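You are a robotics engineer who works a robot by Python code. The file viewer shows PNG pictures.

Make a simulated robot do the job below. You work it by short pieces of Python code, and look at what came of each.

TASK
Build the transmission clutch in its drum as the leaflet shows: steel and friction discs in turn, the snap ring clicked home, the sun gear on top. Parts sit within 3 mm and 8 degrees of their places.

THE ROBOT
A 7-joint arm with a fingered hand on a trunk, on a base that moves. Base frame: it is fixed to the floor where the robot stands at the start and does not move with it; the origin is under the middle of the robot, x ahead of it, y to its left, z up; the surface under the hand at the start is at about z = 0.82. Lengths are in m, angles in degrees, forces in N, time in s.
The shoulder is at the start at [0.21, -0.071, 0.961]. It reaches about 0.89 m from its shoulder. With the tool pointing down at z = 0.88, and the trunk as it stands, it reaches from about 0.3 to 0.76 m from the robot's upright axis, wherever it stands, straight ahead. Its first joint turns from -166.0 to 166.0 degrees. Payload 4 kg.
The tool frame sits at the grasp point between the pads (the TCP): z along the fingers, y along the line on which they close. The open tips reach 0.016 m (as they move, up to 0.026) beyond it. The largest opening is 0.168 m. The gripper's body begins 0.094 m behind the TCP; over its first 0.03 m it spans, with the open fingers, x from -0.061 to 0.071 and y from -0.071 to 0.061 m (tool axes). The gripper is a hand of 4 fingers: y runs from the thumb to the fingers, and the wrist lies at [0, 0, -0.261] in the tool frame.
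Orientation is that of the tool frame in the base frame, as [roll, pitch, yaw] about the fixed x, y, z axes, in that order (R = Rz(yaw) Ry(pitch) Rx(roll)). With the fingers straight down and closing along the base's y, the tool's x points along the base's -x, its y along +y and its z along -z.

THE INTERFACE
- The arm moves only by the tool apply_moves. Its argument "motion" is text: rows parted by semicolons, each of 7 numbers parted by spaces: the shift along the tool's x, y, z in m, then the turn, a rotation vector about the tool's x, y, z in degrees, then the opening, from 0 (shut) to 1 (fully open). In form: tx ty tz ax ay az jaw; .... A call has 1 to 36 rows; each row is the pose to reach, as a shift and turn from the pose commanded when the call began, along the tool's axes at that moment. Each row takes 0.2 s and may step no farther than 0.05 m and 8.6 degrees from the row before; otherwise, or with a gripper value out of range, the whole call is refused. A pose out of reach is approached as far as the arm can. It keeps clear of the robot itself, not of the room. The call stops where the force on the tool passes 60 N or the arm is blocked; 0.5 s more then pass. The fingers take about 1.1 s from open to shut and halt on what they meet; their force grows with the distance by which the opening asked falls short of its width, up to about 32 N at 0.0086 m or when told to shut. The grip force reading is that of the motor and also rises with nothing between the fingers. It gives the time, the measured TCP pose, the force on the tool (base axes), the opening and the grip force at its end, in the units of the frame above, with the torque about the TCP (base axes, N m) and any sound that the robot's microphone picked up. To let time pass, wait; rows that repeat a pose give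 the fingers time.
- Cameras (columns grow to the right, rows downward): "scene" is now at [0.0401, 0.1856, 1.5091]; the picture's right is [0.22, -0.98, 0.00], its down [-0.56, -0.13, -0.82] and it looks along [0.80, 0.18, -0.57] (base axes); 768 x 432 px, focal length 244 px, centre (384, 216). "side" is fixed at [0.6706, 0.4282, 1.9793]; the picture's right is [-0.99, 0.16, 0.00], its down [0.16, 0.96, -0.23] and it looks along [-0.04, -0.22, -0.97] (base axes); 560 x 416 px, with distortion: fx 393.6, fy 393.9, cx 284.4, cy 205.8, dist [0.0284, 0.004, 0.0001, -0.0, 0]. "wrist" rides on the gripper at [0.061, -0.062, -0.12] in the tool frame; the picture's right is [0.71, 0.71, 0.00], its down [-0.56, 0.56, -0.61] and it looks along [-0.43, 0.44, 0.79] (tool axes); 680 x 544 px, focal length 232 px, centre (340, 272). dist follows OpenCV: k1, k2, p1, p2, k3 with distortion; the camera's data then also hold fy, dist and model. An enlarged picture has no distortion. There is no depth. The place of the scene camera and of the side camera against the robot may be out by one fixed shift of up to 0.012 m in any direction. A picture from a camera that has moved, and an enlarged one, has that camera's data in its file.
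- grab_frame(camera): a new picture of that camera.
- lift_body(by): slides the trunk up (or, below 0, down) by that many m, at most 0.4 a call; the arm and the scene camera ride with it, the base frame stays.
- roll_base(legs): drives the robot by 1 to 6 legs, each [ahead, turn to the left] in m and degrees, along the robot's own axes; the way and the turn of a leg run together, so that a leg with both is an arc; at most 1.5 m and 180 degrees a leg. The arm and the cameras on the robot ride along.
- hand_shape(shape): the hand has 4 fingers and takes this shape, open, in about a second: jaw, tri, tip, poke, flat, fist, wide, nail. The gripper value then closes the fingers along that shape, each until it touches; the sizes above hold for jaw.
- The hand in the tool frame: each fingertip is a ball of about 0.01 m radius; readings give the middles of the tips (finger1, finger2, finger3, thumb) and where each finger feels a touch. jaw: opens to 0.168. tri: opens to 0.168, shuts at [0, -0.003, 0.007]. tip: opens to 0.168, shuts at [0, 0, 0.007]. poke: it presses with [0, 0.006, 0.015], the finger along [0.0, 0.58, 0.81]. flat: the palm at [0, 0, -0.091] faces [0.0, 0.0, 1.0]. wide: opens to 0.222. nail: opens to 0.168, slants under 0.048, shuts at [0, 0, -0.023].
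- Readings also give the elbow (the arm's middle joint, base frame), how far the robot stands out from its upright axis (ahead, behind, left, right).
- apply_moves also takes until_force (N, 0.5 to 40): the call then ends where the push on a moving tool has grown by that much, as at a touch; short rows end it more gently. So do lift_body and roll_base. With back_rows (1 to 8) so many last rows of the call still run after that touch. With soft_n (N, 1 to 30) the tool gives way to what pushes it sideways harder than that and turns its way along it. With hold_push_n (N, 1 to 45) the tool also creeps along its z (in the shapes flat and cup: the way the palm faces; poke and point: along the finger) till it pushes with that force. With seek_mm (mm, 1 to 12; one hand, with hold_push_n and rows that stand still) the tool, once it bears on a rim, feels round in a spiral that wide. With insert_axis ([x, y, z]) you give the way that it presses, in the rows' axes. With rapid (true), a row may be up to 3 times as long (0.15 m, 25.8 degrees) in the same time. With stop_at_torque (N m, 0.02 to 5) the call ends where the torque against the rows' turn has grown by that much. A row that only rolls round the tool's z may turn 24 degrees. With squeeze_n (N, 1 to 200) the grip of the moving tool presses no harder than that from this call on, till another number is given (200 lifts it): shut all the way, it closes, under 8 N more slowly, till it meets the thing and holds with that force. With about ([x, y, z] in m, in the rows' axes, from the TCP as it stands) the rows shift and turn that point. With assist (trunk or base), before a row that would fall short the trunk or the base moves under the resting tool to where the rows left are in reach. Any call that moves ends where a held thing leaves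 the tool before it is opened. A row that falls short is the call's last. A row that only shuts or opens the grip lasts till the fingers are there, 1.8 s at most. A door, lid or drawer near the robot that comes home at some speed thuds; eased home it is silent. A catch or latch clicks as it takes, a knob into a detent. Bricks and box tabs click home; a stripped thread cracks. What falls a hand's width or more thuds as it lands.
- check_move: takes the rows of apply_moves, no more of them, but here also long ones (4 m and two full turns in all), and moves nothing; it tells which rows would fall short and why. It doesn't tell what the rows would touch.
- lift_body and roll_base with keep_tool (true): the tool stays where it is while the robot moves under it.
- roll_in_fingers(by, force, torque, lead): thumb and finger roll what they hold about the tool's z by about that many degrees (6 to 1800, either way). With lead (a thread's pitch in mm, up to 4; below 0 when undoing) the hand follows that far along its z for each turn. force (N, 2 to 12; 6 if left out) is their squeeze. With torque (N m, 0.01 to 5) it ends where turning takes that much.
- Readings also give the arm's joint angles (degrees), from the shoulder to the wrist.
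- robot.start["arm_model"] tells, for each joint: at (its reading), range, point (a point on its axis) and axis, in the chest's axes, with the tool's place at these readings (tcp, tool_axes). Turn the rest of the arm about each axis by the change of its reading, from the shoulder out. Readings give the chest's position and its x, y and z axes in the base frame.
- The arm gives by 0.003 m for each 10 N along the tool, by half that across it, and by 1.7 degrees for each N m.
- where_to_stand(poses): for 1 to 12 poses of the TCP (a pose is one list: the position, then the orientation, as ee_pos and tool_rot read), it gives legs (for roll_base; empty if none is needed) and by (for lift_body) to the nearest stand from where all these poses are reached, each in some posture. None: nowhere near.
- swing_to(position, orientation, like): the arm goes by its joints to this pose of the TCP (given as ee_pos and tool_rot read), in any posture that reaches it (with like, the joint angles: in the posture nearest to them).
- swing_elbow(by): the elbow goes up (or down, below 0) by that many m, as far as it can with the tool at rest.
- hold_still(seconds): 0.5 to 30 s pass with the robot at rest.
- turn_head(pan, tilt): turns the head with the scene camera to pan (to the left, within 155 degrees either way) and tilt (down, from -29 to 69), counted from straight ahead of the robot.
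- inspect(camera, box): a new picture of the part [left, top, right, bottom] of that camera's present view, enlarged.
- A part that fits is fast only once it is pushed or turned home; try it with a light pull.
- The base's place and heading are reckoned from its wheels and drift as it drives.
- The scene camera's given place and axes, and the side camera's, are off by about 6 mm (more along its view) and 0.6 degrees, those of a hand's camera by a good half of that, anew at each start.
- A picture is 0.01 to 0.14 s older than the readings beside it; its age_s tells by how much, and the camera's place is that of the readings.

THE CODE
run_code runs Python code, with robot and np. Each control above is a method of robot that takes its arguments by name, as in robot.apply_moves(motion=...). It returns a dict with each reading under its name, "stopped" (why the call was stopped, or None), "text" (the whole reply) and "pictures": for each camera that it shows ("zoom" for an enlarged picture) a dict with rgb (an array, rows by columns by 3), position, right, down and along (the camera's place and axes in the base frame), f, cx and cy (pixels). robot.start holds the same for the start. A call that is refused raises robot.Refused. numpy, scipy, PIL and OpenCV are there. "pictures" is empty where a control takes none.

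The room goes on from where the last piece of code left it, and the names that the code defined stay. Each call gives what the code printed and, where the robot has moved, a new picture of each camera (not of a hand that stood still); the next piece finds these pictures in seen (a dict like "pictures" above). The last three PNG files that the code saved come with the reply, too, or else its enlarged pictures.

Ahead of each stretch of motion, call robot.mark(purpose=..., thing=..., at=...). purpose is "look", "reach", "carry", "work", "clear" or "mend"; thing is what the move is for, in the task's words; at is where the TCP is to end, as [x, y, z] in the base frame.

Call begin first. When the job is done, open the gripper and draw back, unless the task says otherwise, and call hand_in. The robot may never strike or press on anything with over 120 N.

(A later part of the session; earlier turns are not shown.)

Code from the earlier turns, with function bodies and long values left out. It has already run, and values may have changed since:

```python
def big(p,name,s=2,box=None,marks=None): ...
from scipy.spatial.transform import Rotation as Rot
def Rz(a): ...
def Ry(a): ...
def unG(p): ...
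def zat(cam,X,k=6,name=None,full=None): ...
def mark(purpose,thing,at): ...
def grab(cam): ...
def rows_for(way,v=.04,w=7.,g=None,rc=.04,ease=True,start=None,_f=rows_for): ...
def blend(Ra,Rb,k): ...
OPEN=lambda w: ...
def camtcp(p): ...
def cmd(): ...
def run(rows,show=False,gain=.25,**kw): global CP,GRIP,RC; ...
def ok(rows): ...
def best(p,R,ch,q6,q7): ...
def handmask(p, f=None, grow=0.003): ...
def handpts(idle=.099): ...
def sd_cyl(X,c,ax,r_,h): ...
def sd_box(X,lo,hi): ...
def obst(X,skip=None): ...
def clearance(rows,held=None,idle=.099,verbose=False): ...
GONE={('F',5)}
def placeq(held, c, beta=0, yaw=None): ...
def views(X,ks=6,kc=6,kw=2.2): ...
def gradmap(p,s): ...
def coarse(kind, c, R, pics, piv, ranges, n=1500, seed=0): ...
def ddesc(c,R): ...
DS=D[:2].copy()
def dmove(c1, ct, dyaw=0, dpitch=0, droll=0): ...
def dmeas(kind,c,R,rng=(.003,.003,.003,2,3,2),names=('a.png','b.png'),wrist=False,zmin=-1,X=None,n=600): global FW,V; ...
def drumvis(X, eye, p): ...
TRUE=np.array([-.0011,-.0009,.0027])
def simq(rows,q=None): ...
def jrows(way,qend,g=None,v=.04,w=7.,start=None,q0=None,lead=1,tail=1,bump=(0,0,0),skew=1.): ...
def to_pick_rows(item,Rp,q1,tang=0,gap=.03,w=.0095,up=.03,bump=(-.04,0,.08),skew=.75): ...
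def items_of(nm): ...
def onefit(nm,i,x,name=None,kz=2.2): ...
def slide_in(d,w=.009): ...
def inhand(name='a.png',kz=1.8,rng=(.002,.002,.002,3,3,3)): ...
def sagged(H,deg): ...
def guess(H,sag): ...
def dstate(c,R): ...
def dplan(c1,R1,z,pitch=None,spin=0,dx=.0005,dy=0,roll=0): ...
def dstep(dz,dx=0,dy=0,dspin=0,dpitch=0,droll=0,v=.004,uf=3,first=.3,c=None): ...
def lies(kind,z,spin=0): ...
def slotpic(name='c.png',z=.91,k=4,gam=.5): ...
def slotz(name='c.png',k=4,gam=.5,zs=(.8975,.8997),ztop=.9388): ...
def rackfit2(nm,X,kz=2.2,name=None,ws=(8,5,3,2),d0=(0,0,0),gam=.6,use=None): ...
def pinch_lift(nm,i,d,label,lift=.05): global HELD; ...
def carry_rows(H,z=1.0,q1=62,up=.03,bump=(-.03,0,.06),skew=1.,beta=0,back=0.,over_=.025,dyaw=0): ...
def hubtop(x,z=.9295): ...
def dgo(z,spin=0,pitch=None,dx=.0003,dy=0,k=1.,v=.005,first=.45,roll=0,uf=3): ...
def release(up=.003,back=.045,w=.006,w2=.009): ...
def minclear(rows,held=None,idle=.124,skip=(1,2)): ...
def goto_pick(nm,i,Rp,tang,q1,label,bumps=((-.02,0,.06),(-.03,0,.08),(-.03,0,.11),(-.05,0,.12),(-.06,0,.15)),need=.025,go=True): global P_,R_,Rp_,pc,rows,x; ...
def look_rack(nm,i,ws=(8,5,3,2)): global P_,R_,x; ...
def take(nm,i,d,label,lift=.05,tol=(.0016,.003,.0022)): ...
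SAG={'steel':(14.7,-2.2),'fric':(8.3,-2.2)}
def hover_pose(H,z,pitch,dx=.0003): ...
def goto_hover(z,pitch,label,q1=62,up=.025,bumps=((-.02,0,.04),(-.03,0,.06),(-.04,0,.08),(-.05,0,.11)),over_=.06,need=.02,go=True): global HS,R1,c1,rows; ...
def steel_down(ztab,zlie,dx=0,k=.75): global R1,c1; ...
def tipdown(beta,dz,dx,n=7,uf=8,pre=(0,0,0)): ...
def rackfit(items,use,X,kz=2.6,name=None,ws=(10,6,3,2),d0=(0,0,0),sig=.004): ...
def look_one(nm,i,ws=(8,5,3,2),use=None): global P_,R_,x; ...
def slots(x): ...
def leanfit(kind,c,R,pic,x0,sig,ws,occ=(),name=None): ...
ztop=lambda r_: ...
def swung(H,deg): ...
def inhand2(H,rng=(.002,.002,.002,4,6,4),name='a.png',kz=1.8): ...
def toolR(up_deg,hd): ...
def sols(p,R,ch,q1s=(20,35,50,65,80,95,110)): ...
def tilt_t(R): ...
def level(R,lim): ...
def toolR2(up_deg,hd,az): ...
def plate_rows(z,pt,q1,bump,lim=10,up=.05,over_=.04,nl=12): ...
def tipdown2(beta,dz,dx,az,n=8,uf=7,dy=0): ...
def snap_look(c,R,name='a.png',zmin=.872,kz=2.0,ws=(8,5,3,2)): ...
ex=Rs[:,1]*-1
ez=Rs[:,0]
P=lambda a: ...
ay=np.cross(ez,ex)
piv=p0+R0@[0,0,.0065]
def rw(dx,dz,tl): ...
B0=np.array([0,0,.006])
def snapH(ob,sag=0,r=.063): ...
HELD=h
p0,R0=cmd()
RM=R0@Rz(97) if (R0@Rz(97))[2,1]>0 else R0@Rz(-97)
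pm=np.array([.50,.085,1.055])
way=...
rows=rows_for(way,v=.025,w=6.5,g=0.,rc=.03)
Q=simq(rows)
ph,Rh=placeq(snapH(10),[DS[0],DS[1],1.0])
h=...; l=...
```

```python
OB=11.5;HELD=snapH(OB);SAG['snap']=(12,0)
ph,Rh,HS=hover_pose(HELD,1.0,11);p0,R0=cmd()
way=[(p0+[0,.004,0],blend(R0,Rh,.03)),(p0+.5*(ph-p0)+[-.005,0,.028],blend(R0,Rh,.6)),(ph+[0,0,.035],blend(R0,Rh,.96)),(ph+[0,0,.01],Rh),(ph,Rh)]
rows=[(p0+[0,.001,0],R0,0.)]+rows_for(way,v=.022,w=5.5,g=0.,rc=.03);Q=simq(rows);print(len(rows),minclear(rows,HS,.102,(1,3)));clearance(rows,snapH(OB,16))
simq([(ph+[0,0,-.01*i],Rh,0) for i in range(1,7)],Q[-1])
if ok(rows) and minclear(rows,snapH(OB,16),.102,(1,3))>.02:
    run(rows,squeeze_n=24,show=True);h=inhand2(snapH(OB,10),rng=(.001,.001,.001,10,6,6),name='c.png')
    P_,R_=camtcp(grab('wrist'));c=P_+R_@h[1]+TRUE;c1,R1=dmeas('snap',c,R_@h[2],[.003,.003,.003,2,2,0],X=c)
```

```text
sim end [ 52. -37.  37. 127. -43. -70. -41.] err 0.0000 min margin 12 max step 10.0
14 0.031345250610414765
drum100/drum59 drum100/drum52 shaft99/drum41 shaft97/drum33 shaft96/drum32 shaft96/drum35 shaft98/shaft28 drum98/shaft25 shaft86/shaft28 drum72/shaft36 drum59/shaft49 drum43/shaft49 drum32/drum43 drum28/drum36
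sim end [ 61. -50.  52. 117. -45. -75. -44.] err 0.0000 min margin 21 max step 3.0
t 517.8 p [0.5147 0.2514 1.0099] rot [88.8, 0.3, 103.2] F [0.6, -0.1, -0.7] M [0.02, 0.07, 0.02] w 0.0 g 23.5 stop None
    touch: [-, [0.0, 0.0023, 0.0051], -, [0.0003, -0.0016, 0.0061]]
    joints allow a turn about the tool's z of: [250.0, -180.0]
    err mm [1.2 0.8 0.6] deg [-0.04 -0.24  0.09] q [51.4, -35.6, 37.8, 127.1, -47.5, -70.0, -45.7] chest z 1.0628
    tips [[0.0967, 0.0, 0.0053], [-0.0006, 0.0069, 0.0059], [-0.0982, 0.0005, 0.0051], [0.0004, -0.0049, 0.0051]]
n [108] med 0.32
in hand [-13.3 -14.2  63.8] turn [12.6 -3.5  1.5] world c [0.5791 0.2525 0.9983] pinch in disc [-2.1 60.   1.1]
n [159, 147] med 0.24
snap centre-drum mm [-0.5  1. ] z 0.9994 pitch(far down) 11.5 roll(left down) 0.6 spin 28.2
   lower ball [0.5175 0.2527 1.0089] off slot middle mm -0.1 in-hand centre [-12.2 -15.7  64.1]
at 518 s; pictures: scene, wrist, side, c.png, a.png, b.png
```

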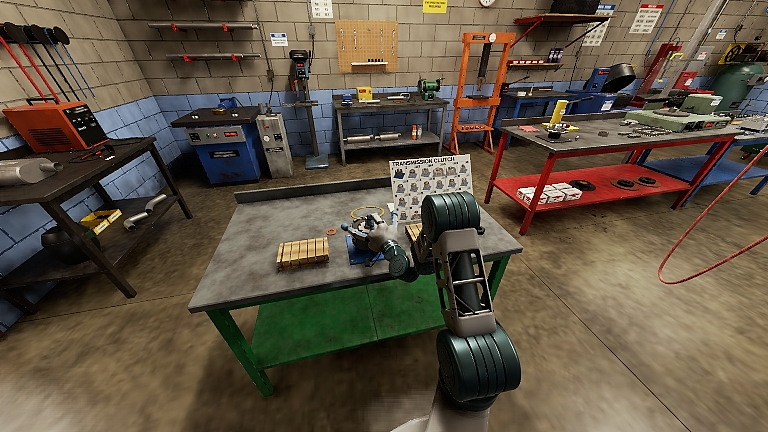

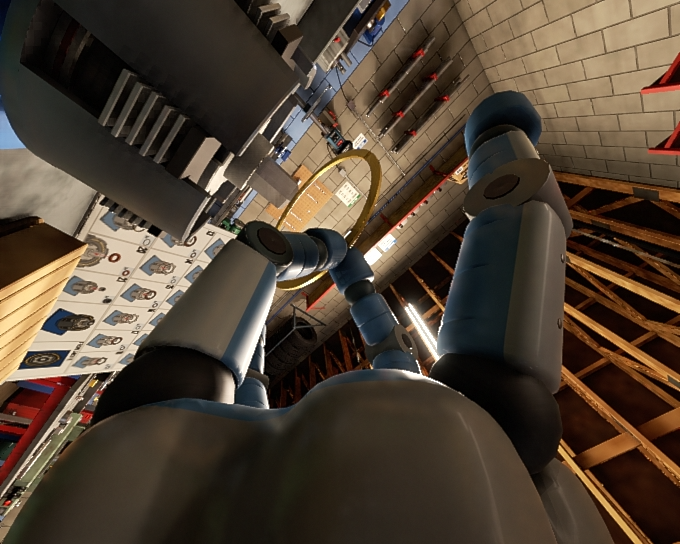

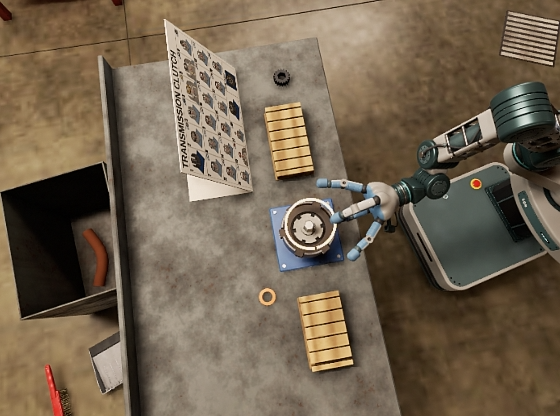

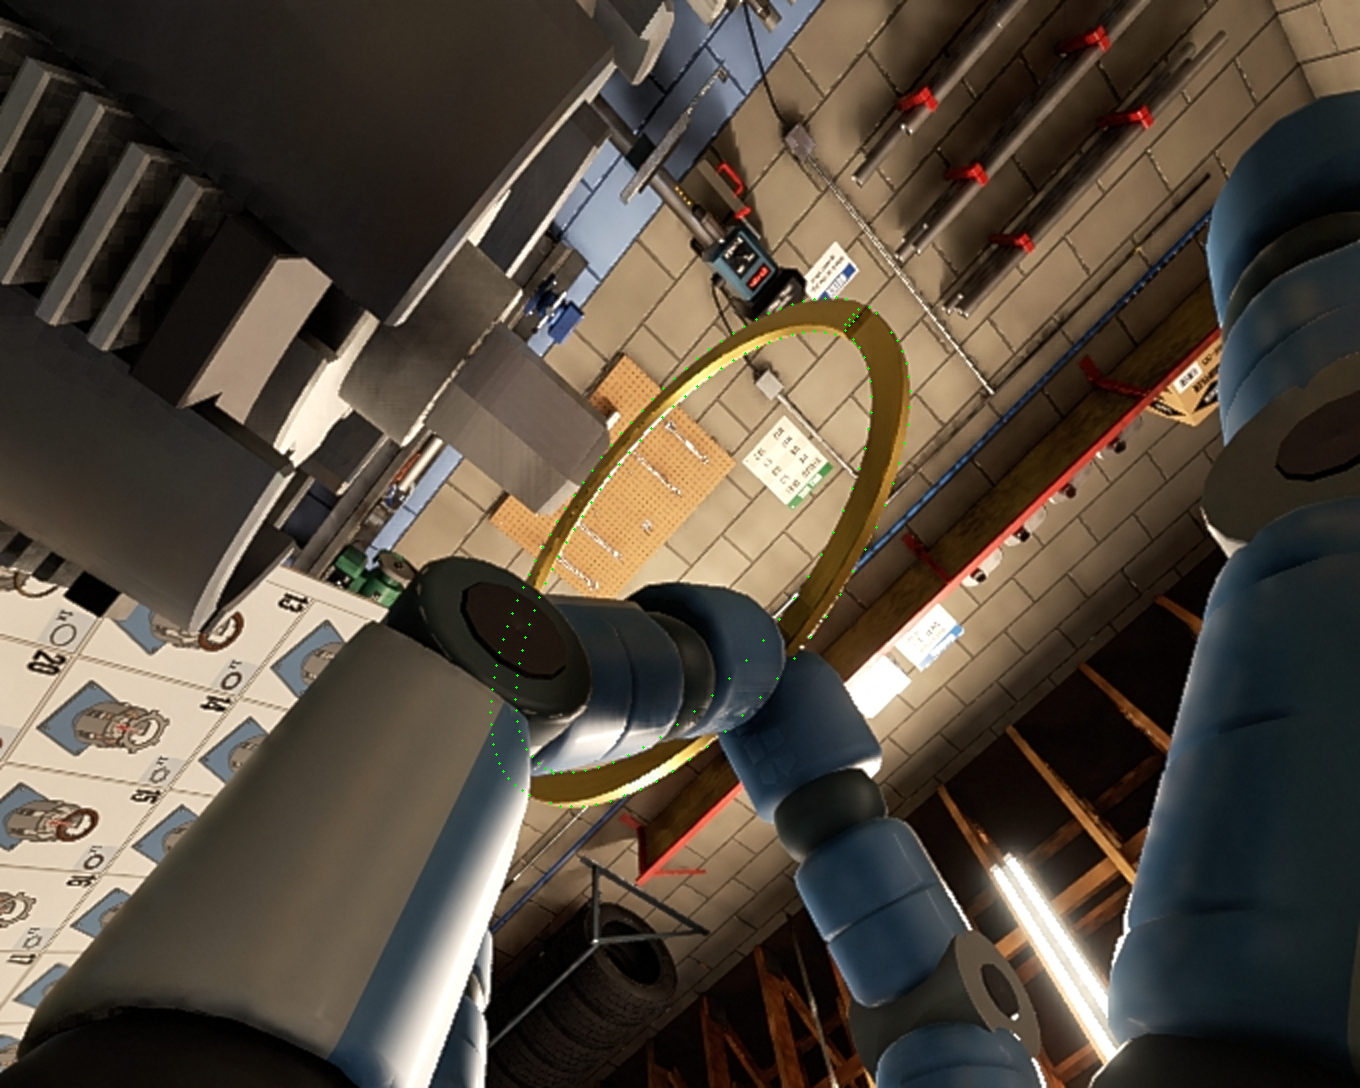

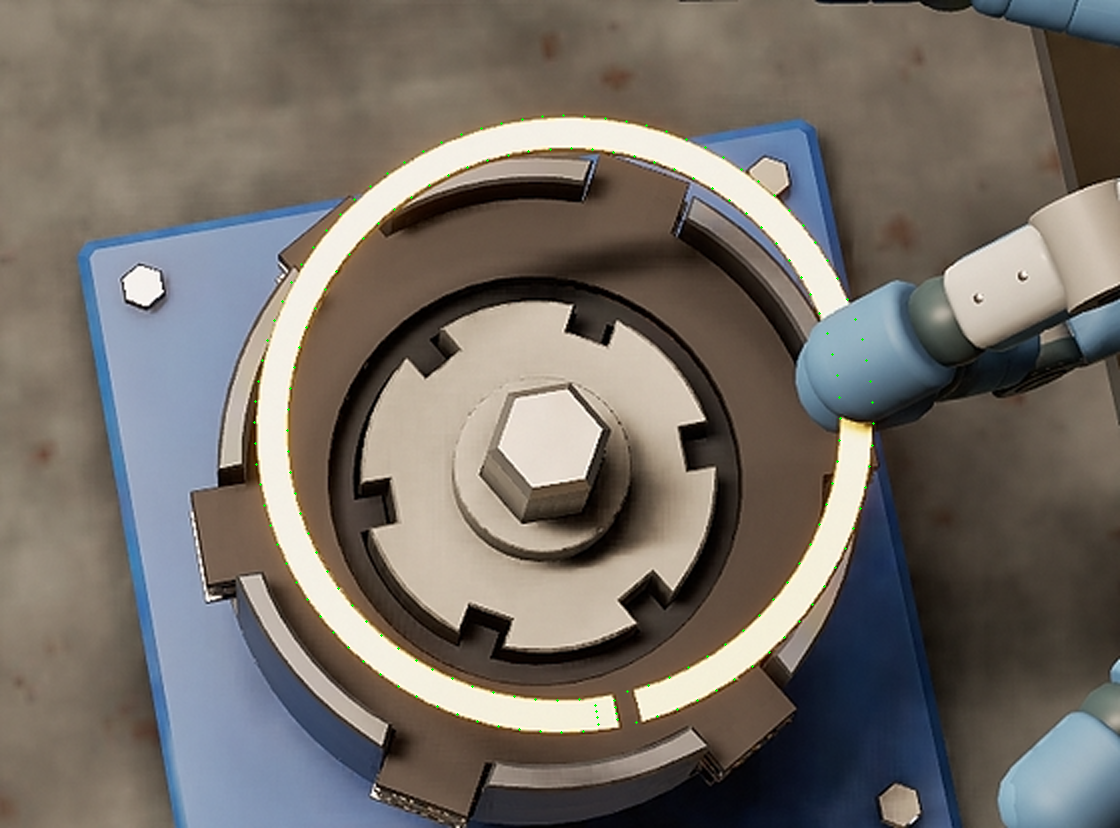

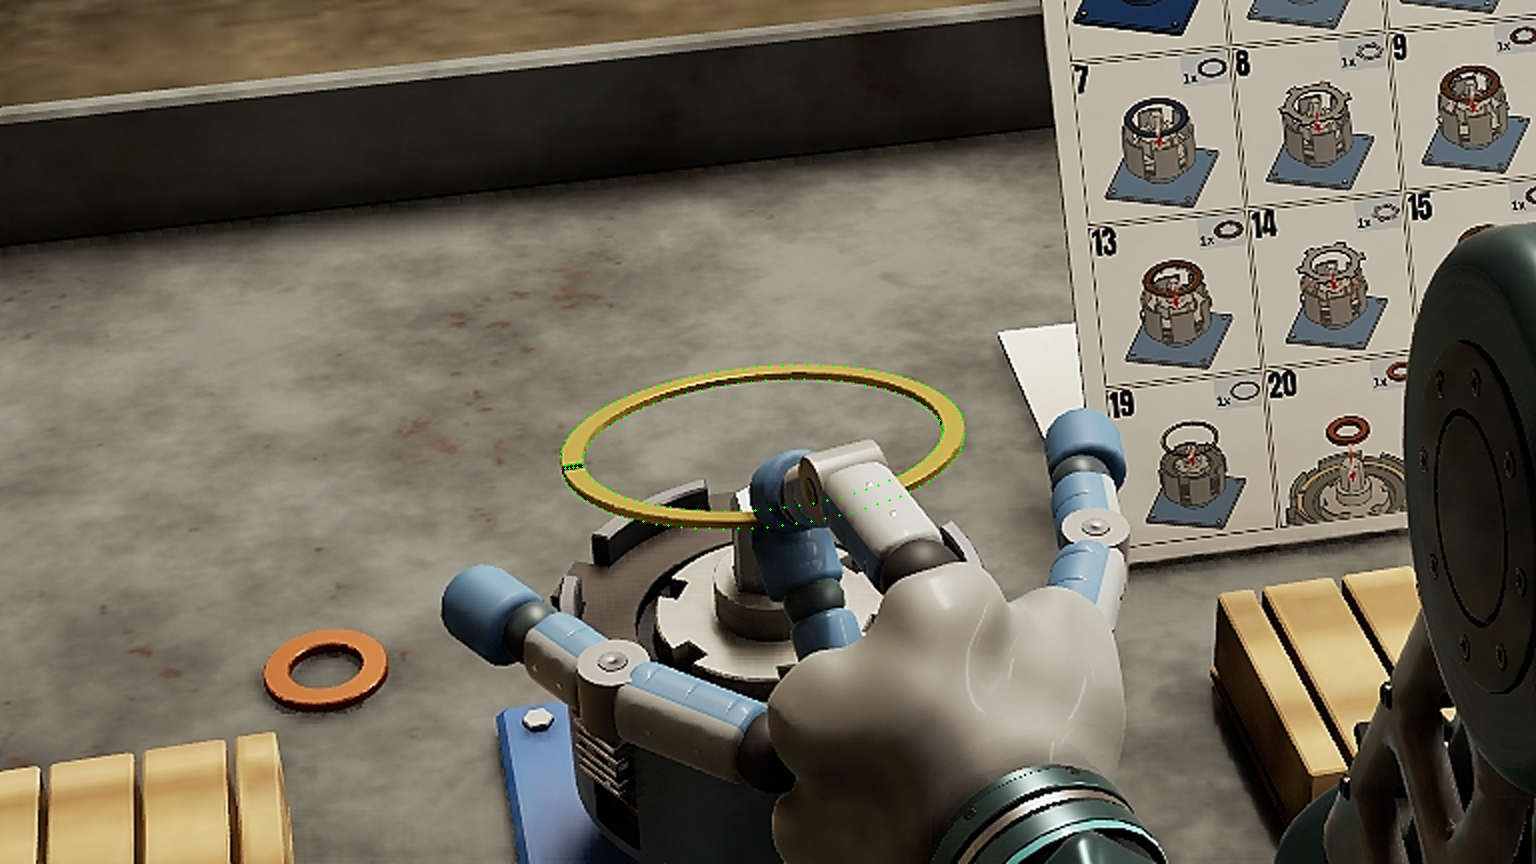

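```python
def sdesc(c,R):
    e=R[:,0];return 'gap at %.1f'%np.degrees(np.arctan2(e[1],e[0]))
def smeas(c,R,n=0,rng=(.002,.002,.003,2,3,0),names=('a.png','b.png')):
    c,R=dmeas('snap',c,R,list(rng),X=c,n=n,names=names);print('   ',sdesc(c,R));return c,R
R1=R1@Rz(4)
def sgo(z,dx=0,dy=0,k=.75,v=.006,first=.5,dpitch=0,uf=2.5):
    pt,rl,sp=dstate(c1,R1);e=(DS+[dx,dy]-c1[:2])*k
    ct,Q=dstep(z-c1[2],e[0],e[1],0,dpitch,-rl*k if abs(rl)>1 else 0,v=v,first=first,uf=uf);return ct,Q@R1
ct,Rd=sgo(.9565,dx=0,v=.005)
c1,R1=smeas(ct,Rd,n=400)
```

```text
t 520.2 p [0.5135 0.2502 0.969 ] rot [88.7, 0.2, 103.2] F [0.7, 0.2, -0.6] M [-0.03, 0.04, 0.03] w 0.0 g 24.0 stop None
    touch: [-, [-0.0007, 0.003, 0.005], -, [-0.0003, -0.0007, 0.0055]]
    joints allow a turn about the tool's z of: [250.0, -180.0]
    err mm [-0.7  0.1  2.5] deg [ 0.09 -0.25  0.07] q [58.9, -45.5, 48.1, 119.8, -48.9, -73.8, -47.7] chest z 1.0629
n [165, 138] med 0.26
snap centre-drum mm [ 0.  -1.2] z 0.9591 pitch(far down) 11.4 roll(left down) 0.6 spin -28.1
   lower ball [0.5187 0.2507 0.9682] off slot middle mm -2.5 in-hand centre [-12.3 -15.3  63.4]
    gap at 92.7
at 520 s; pictures: scene, wrist, side, a.png, b.png
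```

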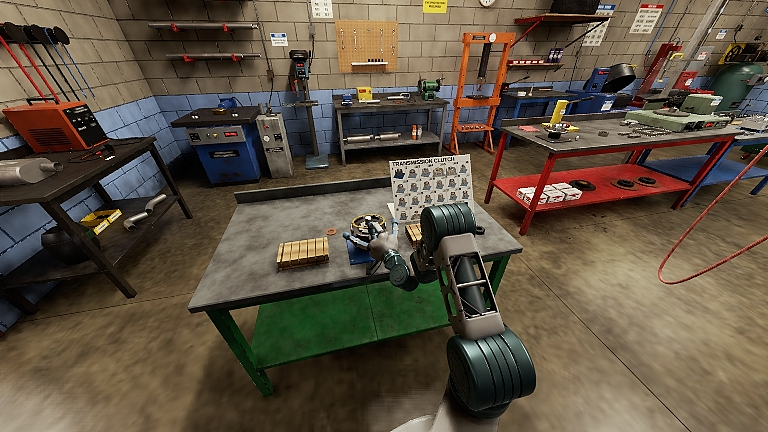

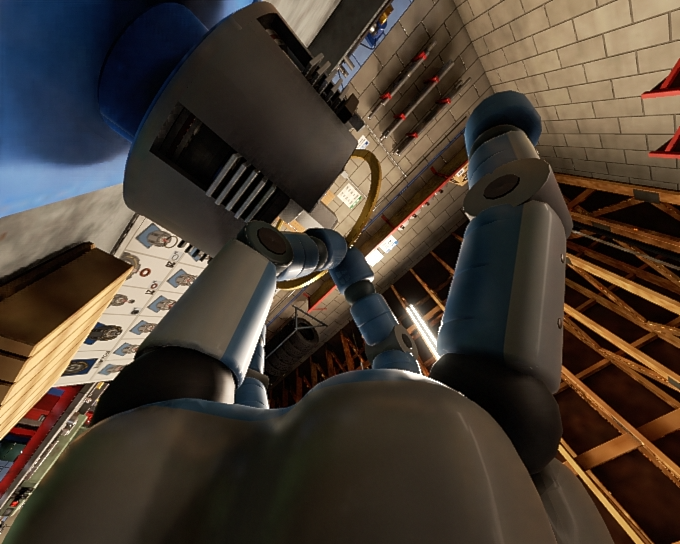

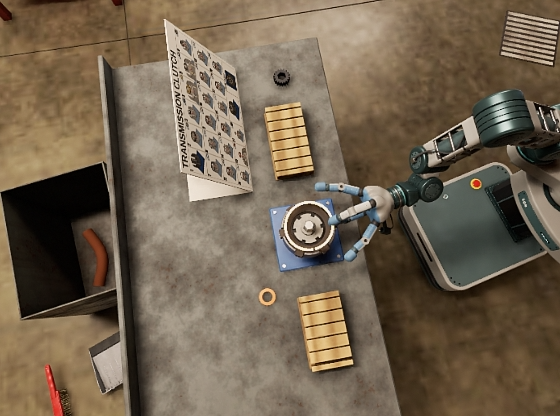

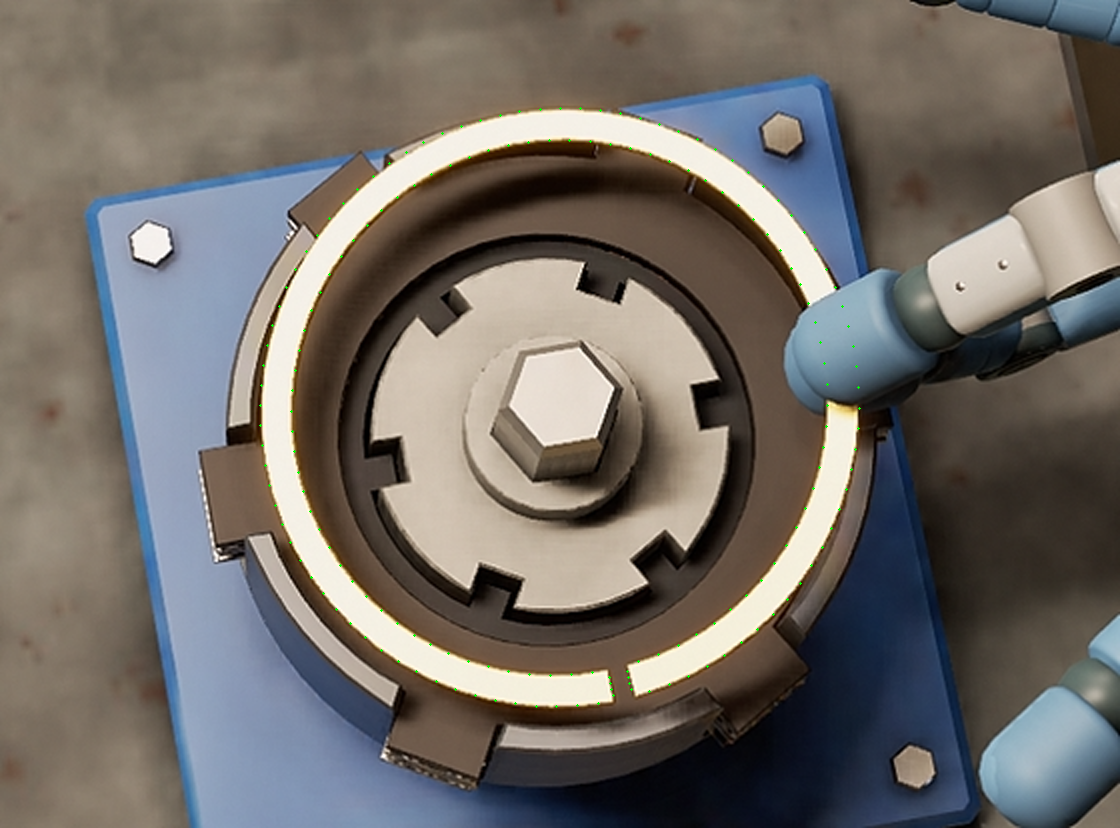

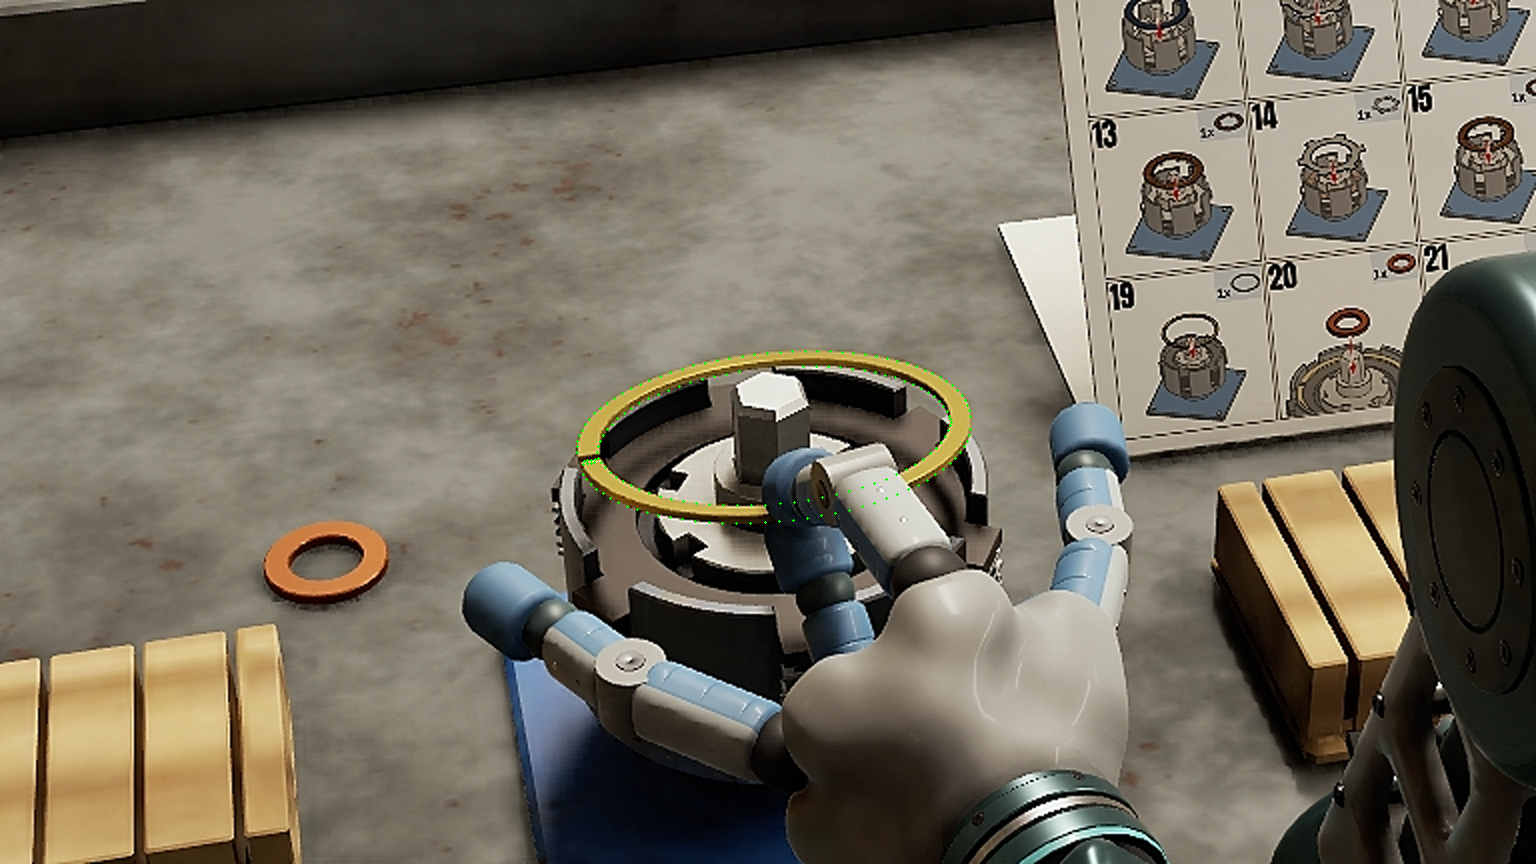

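```python
def srows(beta,dz,dx=0,dy=0,yaw=0,az=6,n=6,g=0.,ex=1.,tp=(0,0,.0055),first=.4):
    p0,R0=cmd();piv=p0+R0@np.array(tp);ax=Rz(az)@np.array([0,1.,0]);rows=[]
    for i in range(1,n+1):
        s=i/n;s1=min(1,s/first);Q=Rot.from_rotvec(ax*np.radians(beta*s)).as_matrix()@Rz(yaw*s1);rows.append((piv+[dx*s,dy*s1,dz*s**ex]+Q@(p0-piv),Q@R0,g))
    return rows
rows=srows(5.5,-.009,0,.0019,-1.,az=3,n=6,ex=1.3);simq(rows)
if ok(rows):
    r=run(rows,until_force=3,show=True)
    c1,R1=smeas(np.r_[DS+[-.0015,0],.946],Rz(.75)@Ry(15.5)@Rz(91),n=400,rng=(.002,.002,.003,2,4,0))
```

```text
sim end [ 47. -31.  42. 128. -45. -70. -44.] err 0.0000 min margin 19 max step 3.0
t 521.9 p [0.5123 0.2508 0.9601] rot [94.3, -0.4, 102.3] F [0.0, -0.9, -1.6] M [-0.02, -0.02, 0.04] w 0.0 g 23.9 stop None
    touch: [-, [-0.0002, 0.0019, 0.0046], -, [0.0001, -0.0018, 0.0065]]
    joints allow a turn about the tool's z of: [250.0, -180.0]
    err mm [-1.7 -1.3  1.4] deg [-0.16 -0.07  0.17] q [48.0, -31.5, 42.3, 127.5, -45.5, -69.5, -44.4] chest z 1.0634
    tips [[0.0967, 0.0, 0.0053], [0.0007, 0.0044, 0.005], [-0.0982, 0.0005, 0.0051], [0.0004, -0.0049, 0.0051]]
n [165, 124] med 0.25
snap centre-drum mm [-1.6 -0.2] z 0.9446 pitch(far down) 14.6 roll(left down) 0.6 spin -28.6
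   lower ball [0.5168 0.2514 0.9572] off slot middle mm -1.2 in-hand centre [-11.3 -13.   64.9]
    gap at 92.2
at 522 s; pictures: scene, wrist, side, a.png, b.png
```

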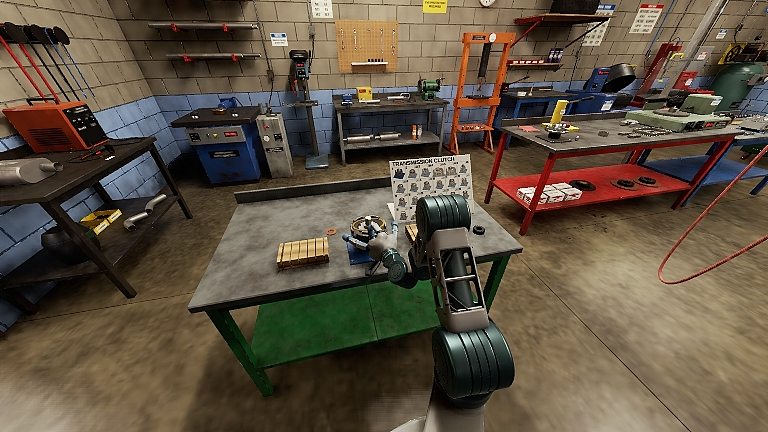

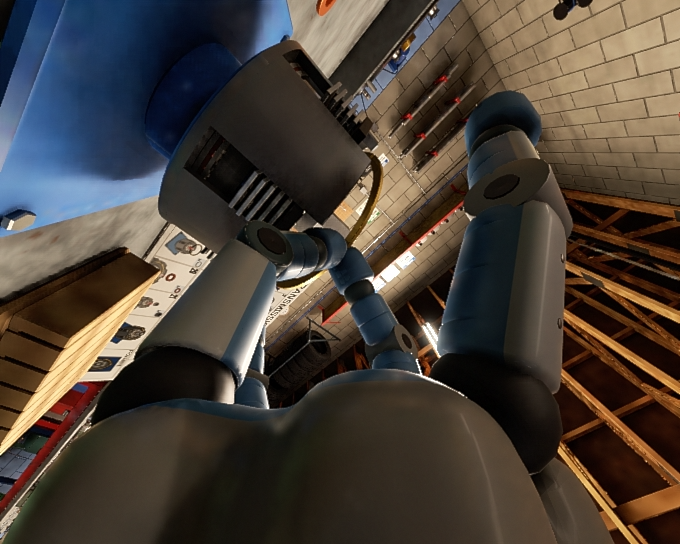

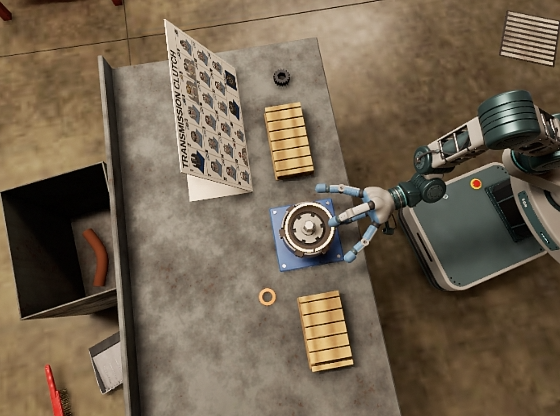

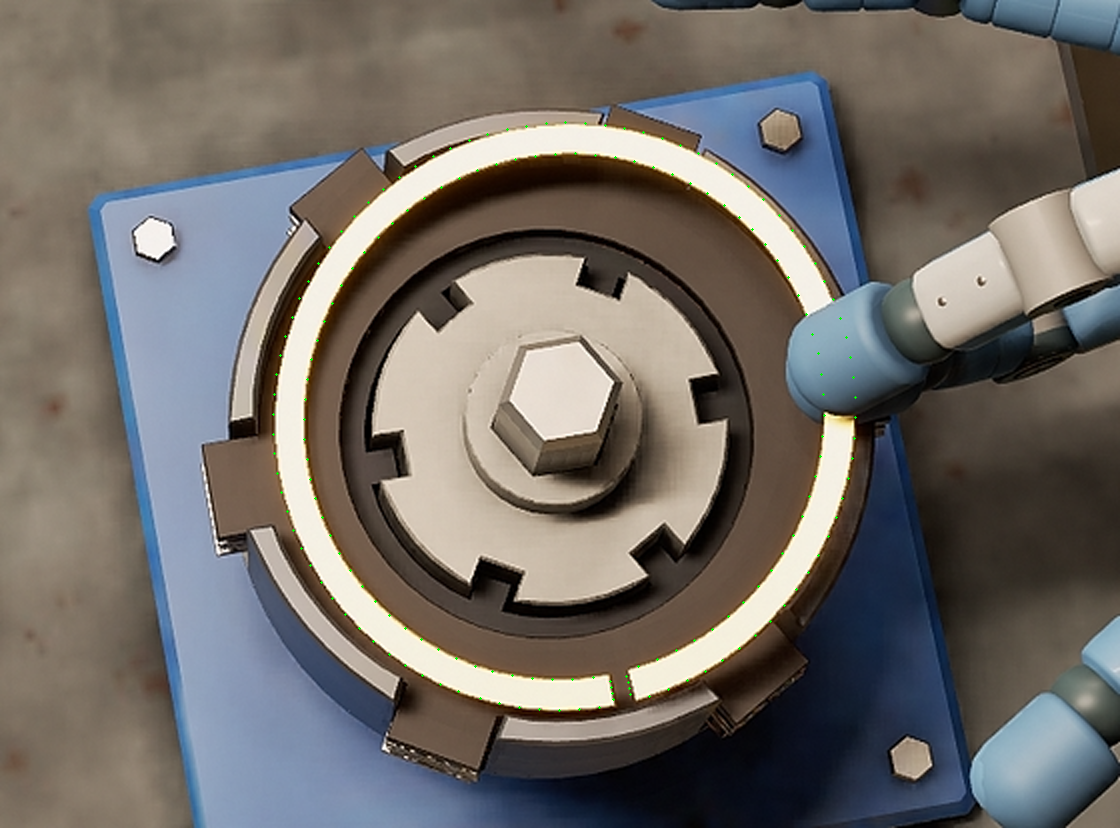

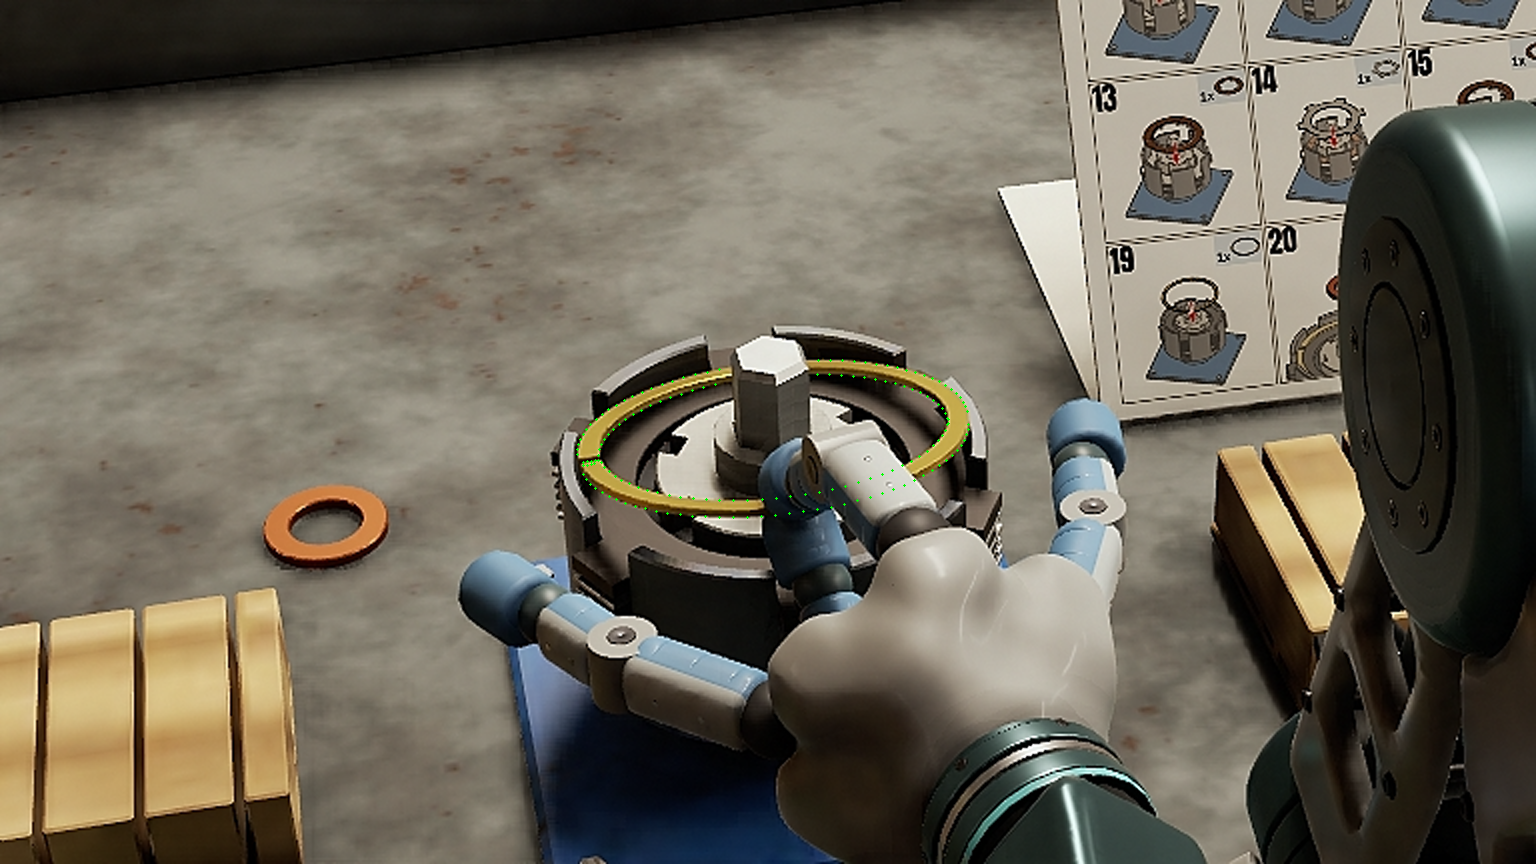

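```python
rows=srows(16,-.0105,.0008,.0004,0,az=9,n=7,ex=1.3);simq(rows)
if ok(rows):
    r=run(rows,until_force=4,squeeze_n=8,show=True)
    c1,R1=smeas(np.r_[DS+[.0005,0],.9395],Rz(.75)@Ry(9.8)@Rz(91),n=400,rng=(.002,.002,.002,2,3,0));slotpic(z=.94)
```

```text
sim end [ 28.  -6.  25. 133. -27. -44. -25.] err 0.0000 min margin 13 max step 5.0
t 523.8 p [0.5141 0.2536 0.951 ] rot [110.2, -1.1, 101.7] F [-0.2, 0.1, -0.3] M [-0.01, 0.02, 0.0] w 0.0 g 7.9 stop None
    touch: [-, [0.0003, 0.0001, 0.0047], -, [0.0003, -0.0032, 0.0062]]
    joints allow a turn about the tool's z of: [210.0, -170.0]
    err mm [-0.5  1.4  1. ] deg [-0.02 -0.13 -0.24] q [27.1, -4.2, 24.6, 133.8, -27.3, -43.6, -25.9] chest z 1.0623
    tips [[0.0967, 0.0, 0.0053], [0.0007, 0.0044, 0.005], [-0.097, -0.0005, 0.0045], [0.0002, -0.0061, 0.007]]
n [151, 106] med 0.23
snap centre-drum mm [0.6 0.5] z 0.9386 pitch(far down) 9.1 roll(left down) -0.2 spin -29.4
   lower ball [0.5175 0.254  0.9453] off slot middle mm 1.3 in-hand centre [-13.2   8.6  65.8]
    gap at 91.3
at 524 s; pictures: scene, wrist, side, a.png, b.png, c.png
```

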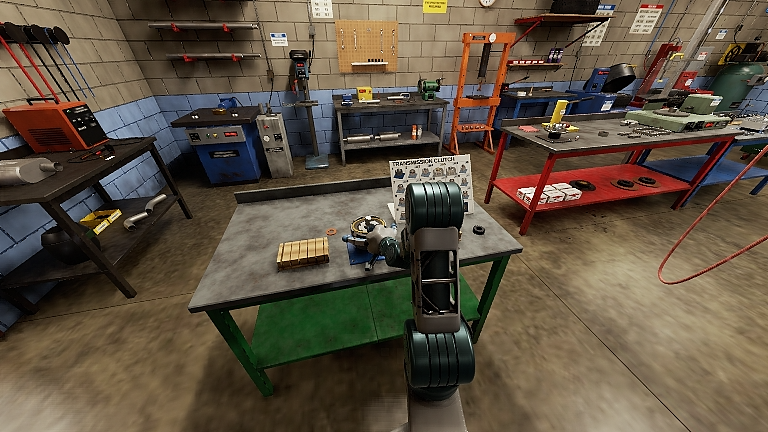

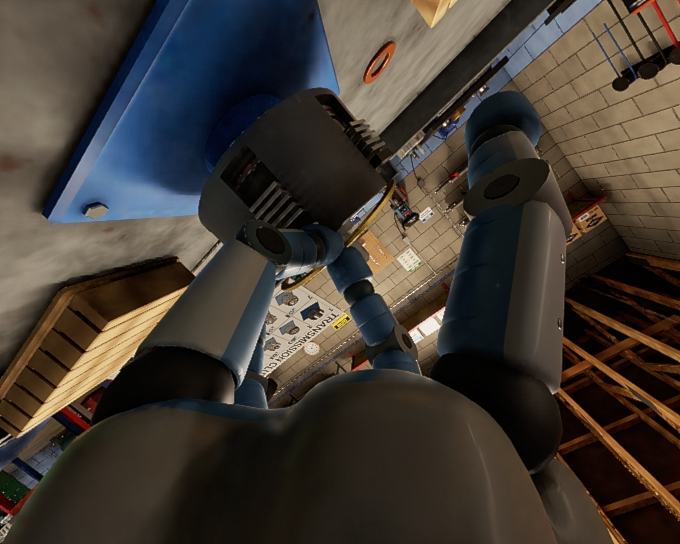

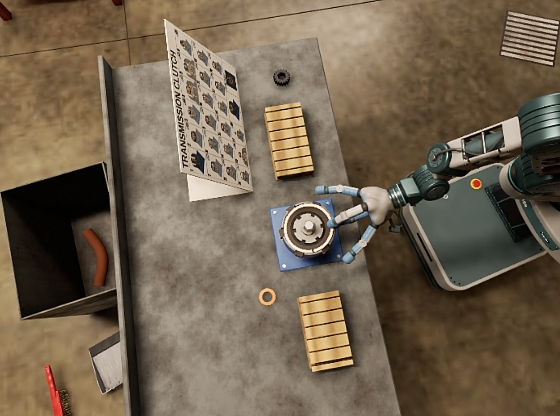

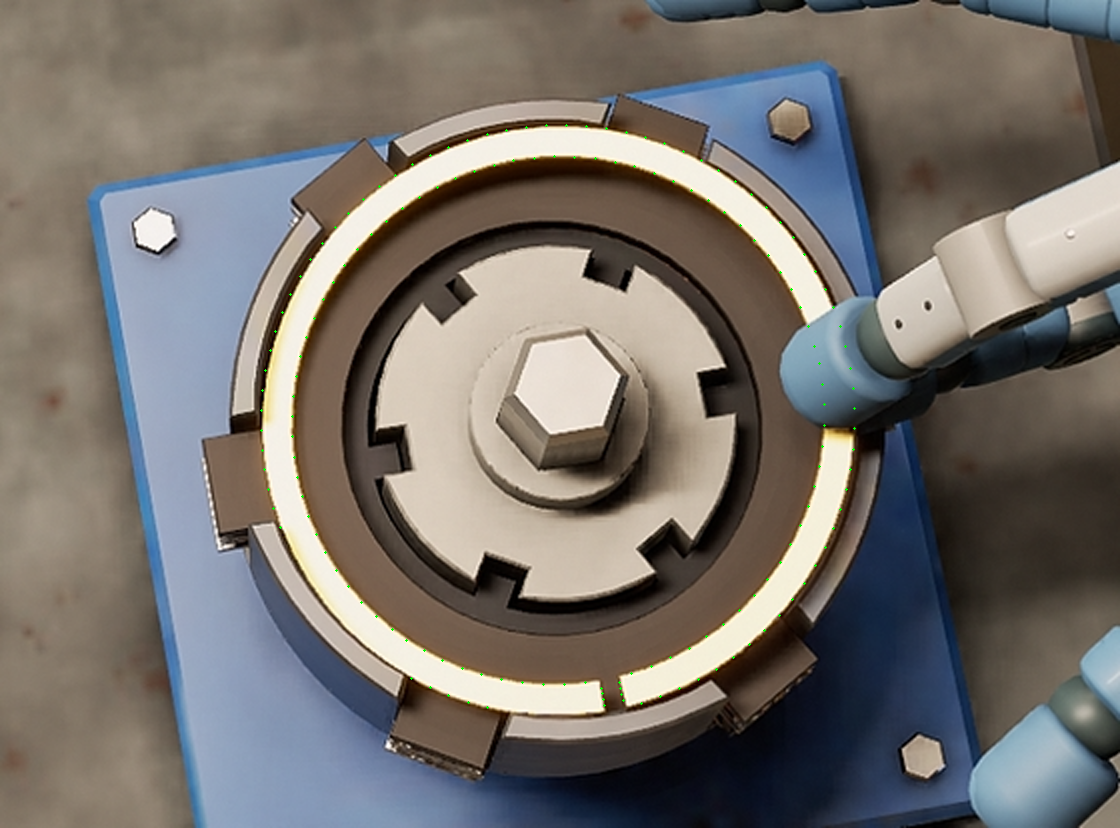

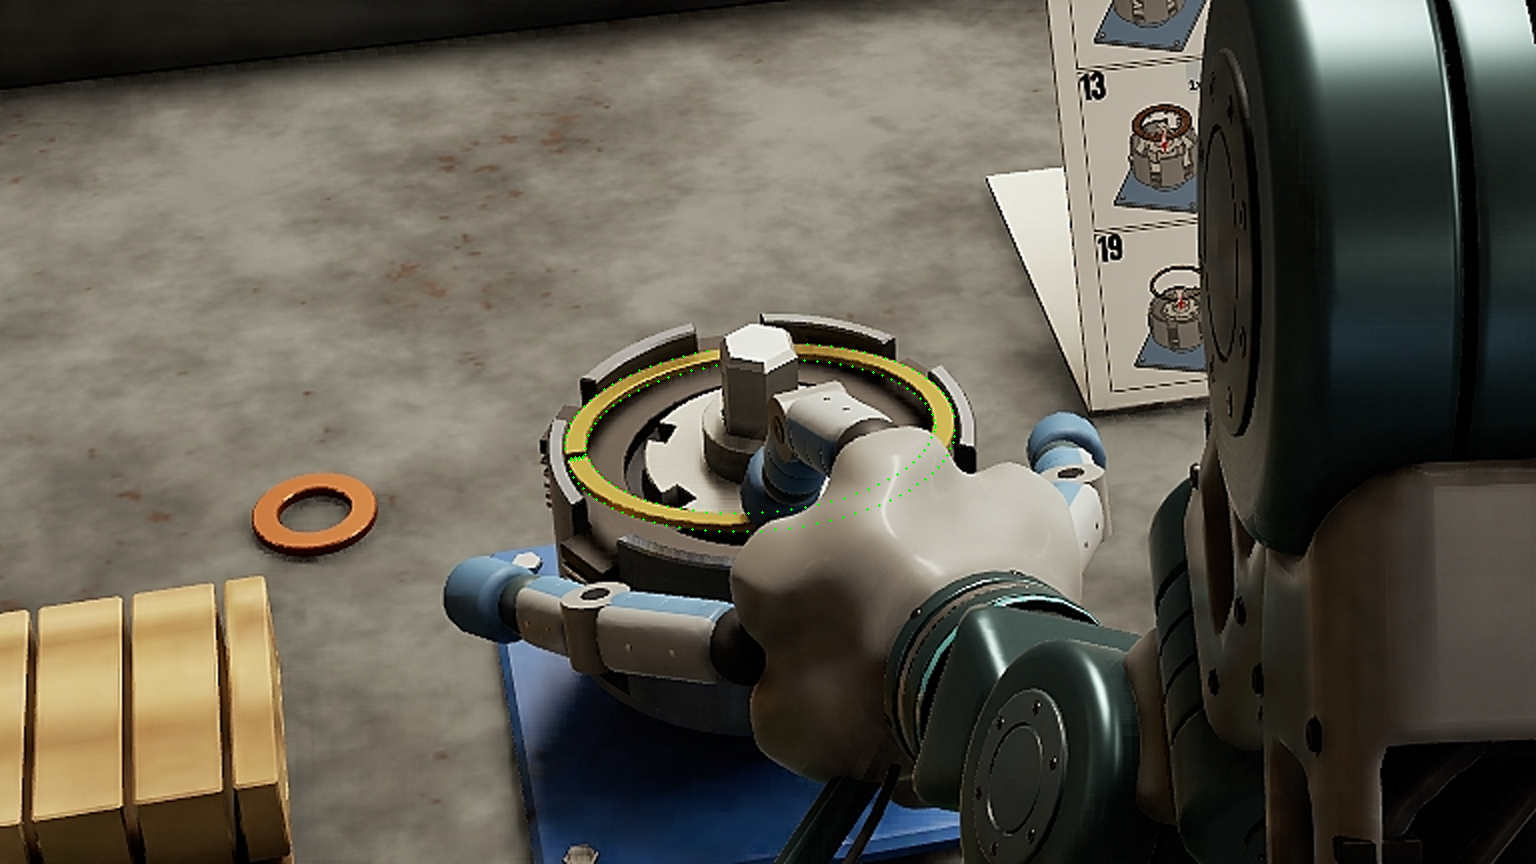

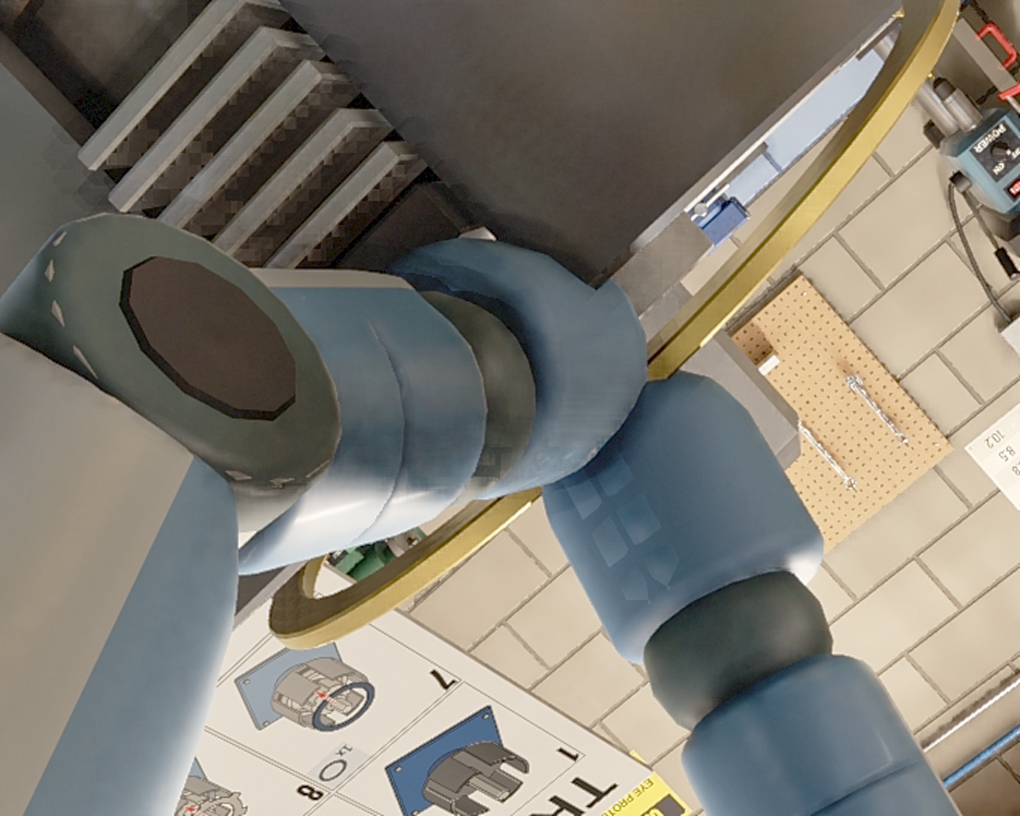

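```python
p0,R0=cmd();f=grab('wrist');P_,R_=camtcp(f);off=(P_+TRUE)-p0;print('true minus commanded',(off*1000).round(1))
TH=np.array([0,-.0143,.007]);ax=Rz(10)@np.array([0,1.,0])
def throw(b,x_,y_,z_,w=.010):
    R=Rot.from_rotvec(ax*np.radians(b)).as_matrix()@R0;return (np.array([x_,y_,z_])-off-R@TH,R,OPEN(w))
rows=[throw(*a) for a in ((2,.5155,.2535,.9405),(7,.5151,.2531,.9400),(13,.5143,.2527,.9394),(19,.5134,.2523,.9389),(25,.5124,.2519,.9386),(30,.5112,.2516,.9385),(33,.5090,.2513,.9385),(33,.5055,.2511,.9385),(33,.501,.251,.9385),(33,.496,.251,.9385))]
print(((rows[0][0]-p0)*1000).round(1));simq(rows)
if ok(rows):
    mark('clear','snap ring',rows[-1][0]);r=run(rows,until_force=5,show=True)
    c1,R1=smeas(np.r_[DS+[-.001,0],.931],Rz(.75)@Ry(2.5)@Rz(91),n=0)
```

```text
true minus commanded [-1.4  0.2  3.2]
[1.3 0.2 3. ]
sim end [ 19.  -0.  16. 112. -11.  17.  -9.] err 0.0000 min margin 14 max step 11.0
t 526.3 p [0.5049 0.2511 0.9479] rot [143.1, -1.4, 101.3] F [-0.9, -0.1, -0.1] M [0.04, 0.02, -0.03] w 0.0112 g 0.0 stop None
    joints allow a turn about the tool's z of: [180.0, -170.0]
    err mm [ 0.3 -0.6 -1.6] deg [-0.07 -0.21  0.19] q [18.7, 0.6, 16.1, 111.9, -11.3, 16.2, -9.3] chest z 1.0623
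    tips [[0.124, 0.0, -0.0128], [-0.0004, 0.0134, 0.0059], [-0.1248, -0.0002, -0.0121], [-0.0004, -0.015, 0.0056]]
n [143, 57] med 0.42
snap centre-drum mm [-0.3 -0.2] z 0.9290 pitch(far down) 1.0 roll(left down) -1.7 spin -29.5
   lower ball [0.4953 0.2493 0.9372] off slot middle mm 1.3 in-hand centre [-13.5  45.9  61.1]
    gap at 91.2
at 526 s; pictures: scene, wrist, side, a.png, b.png
```

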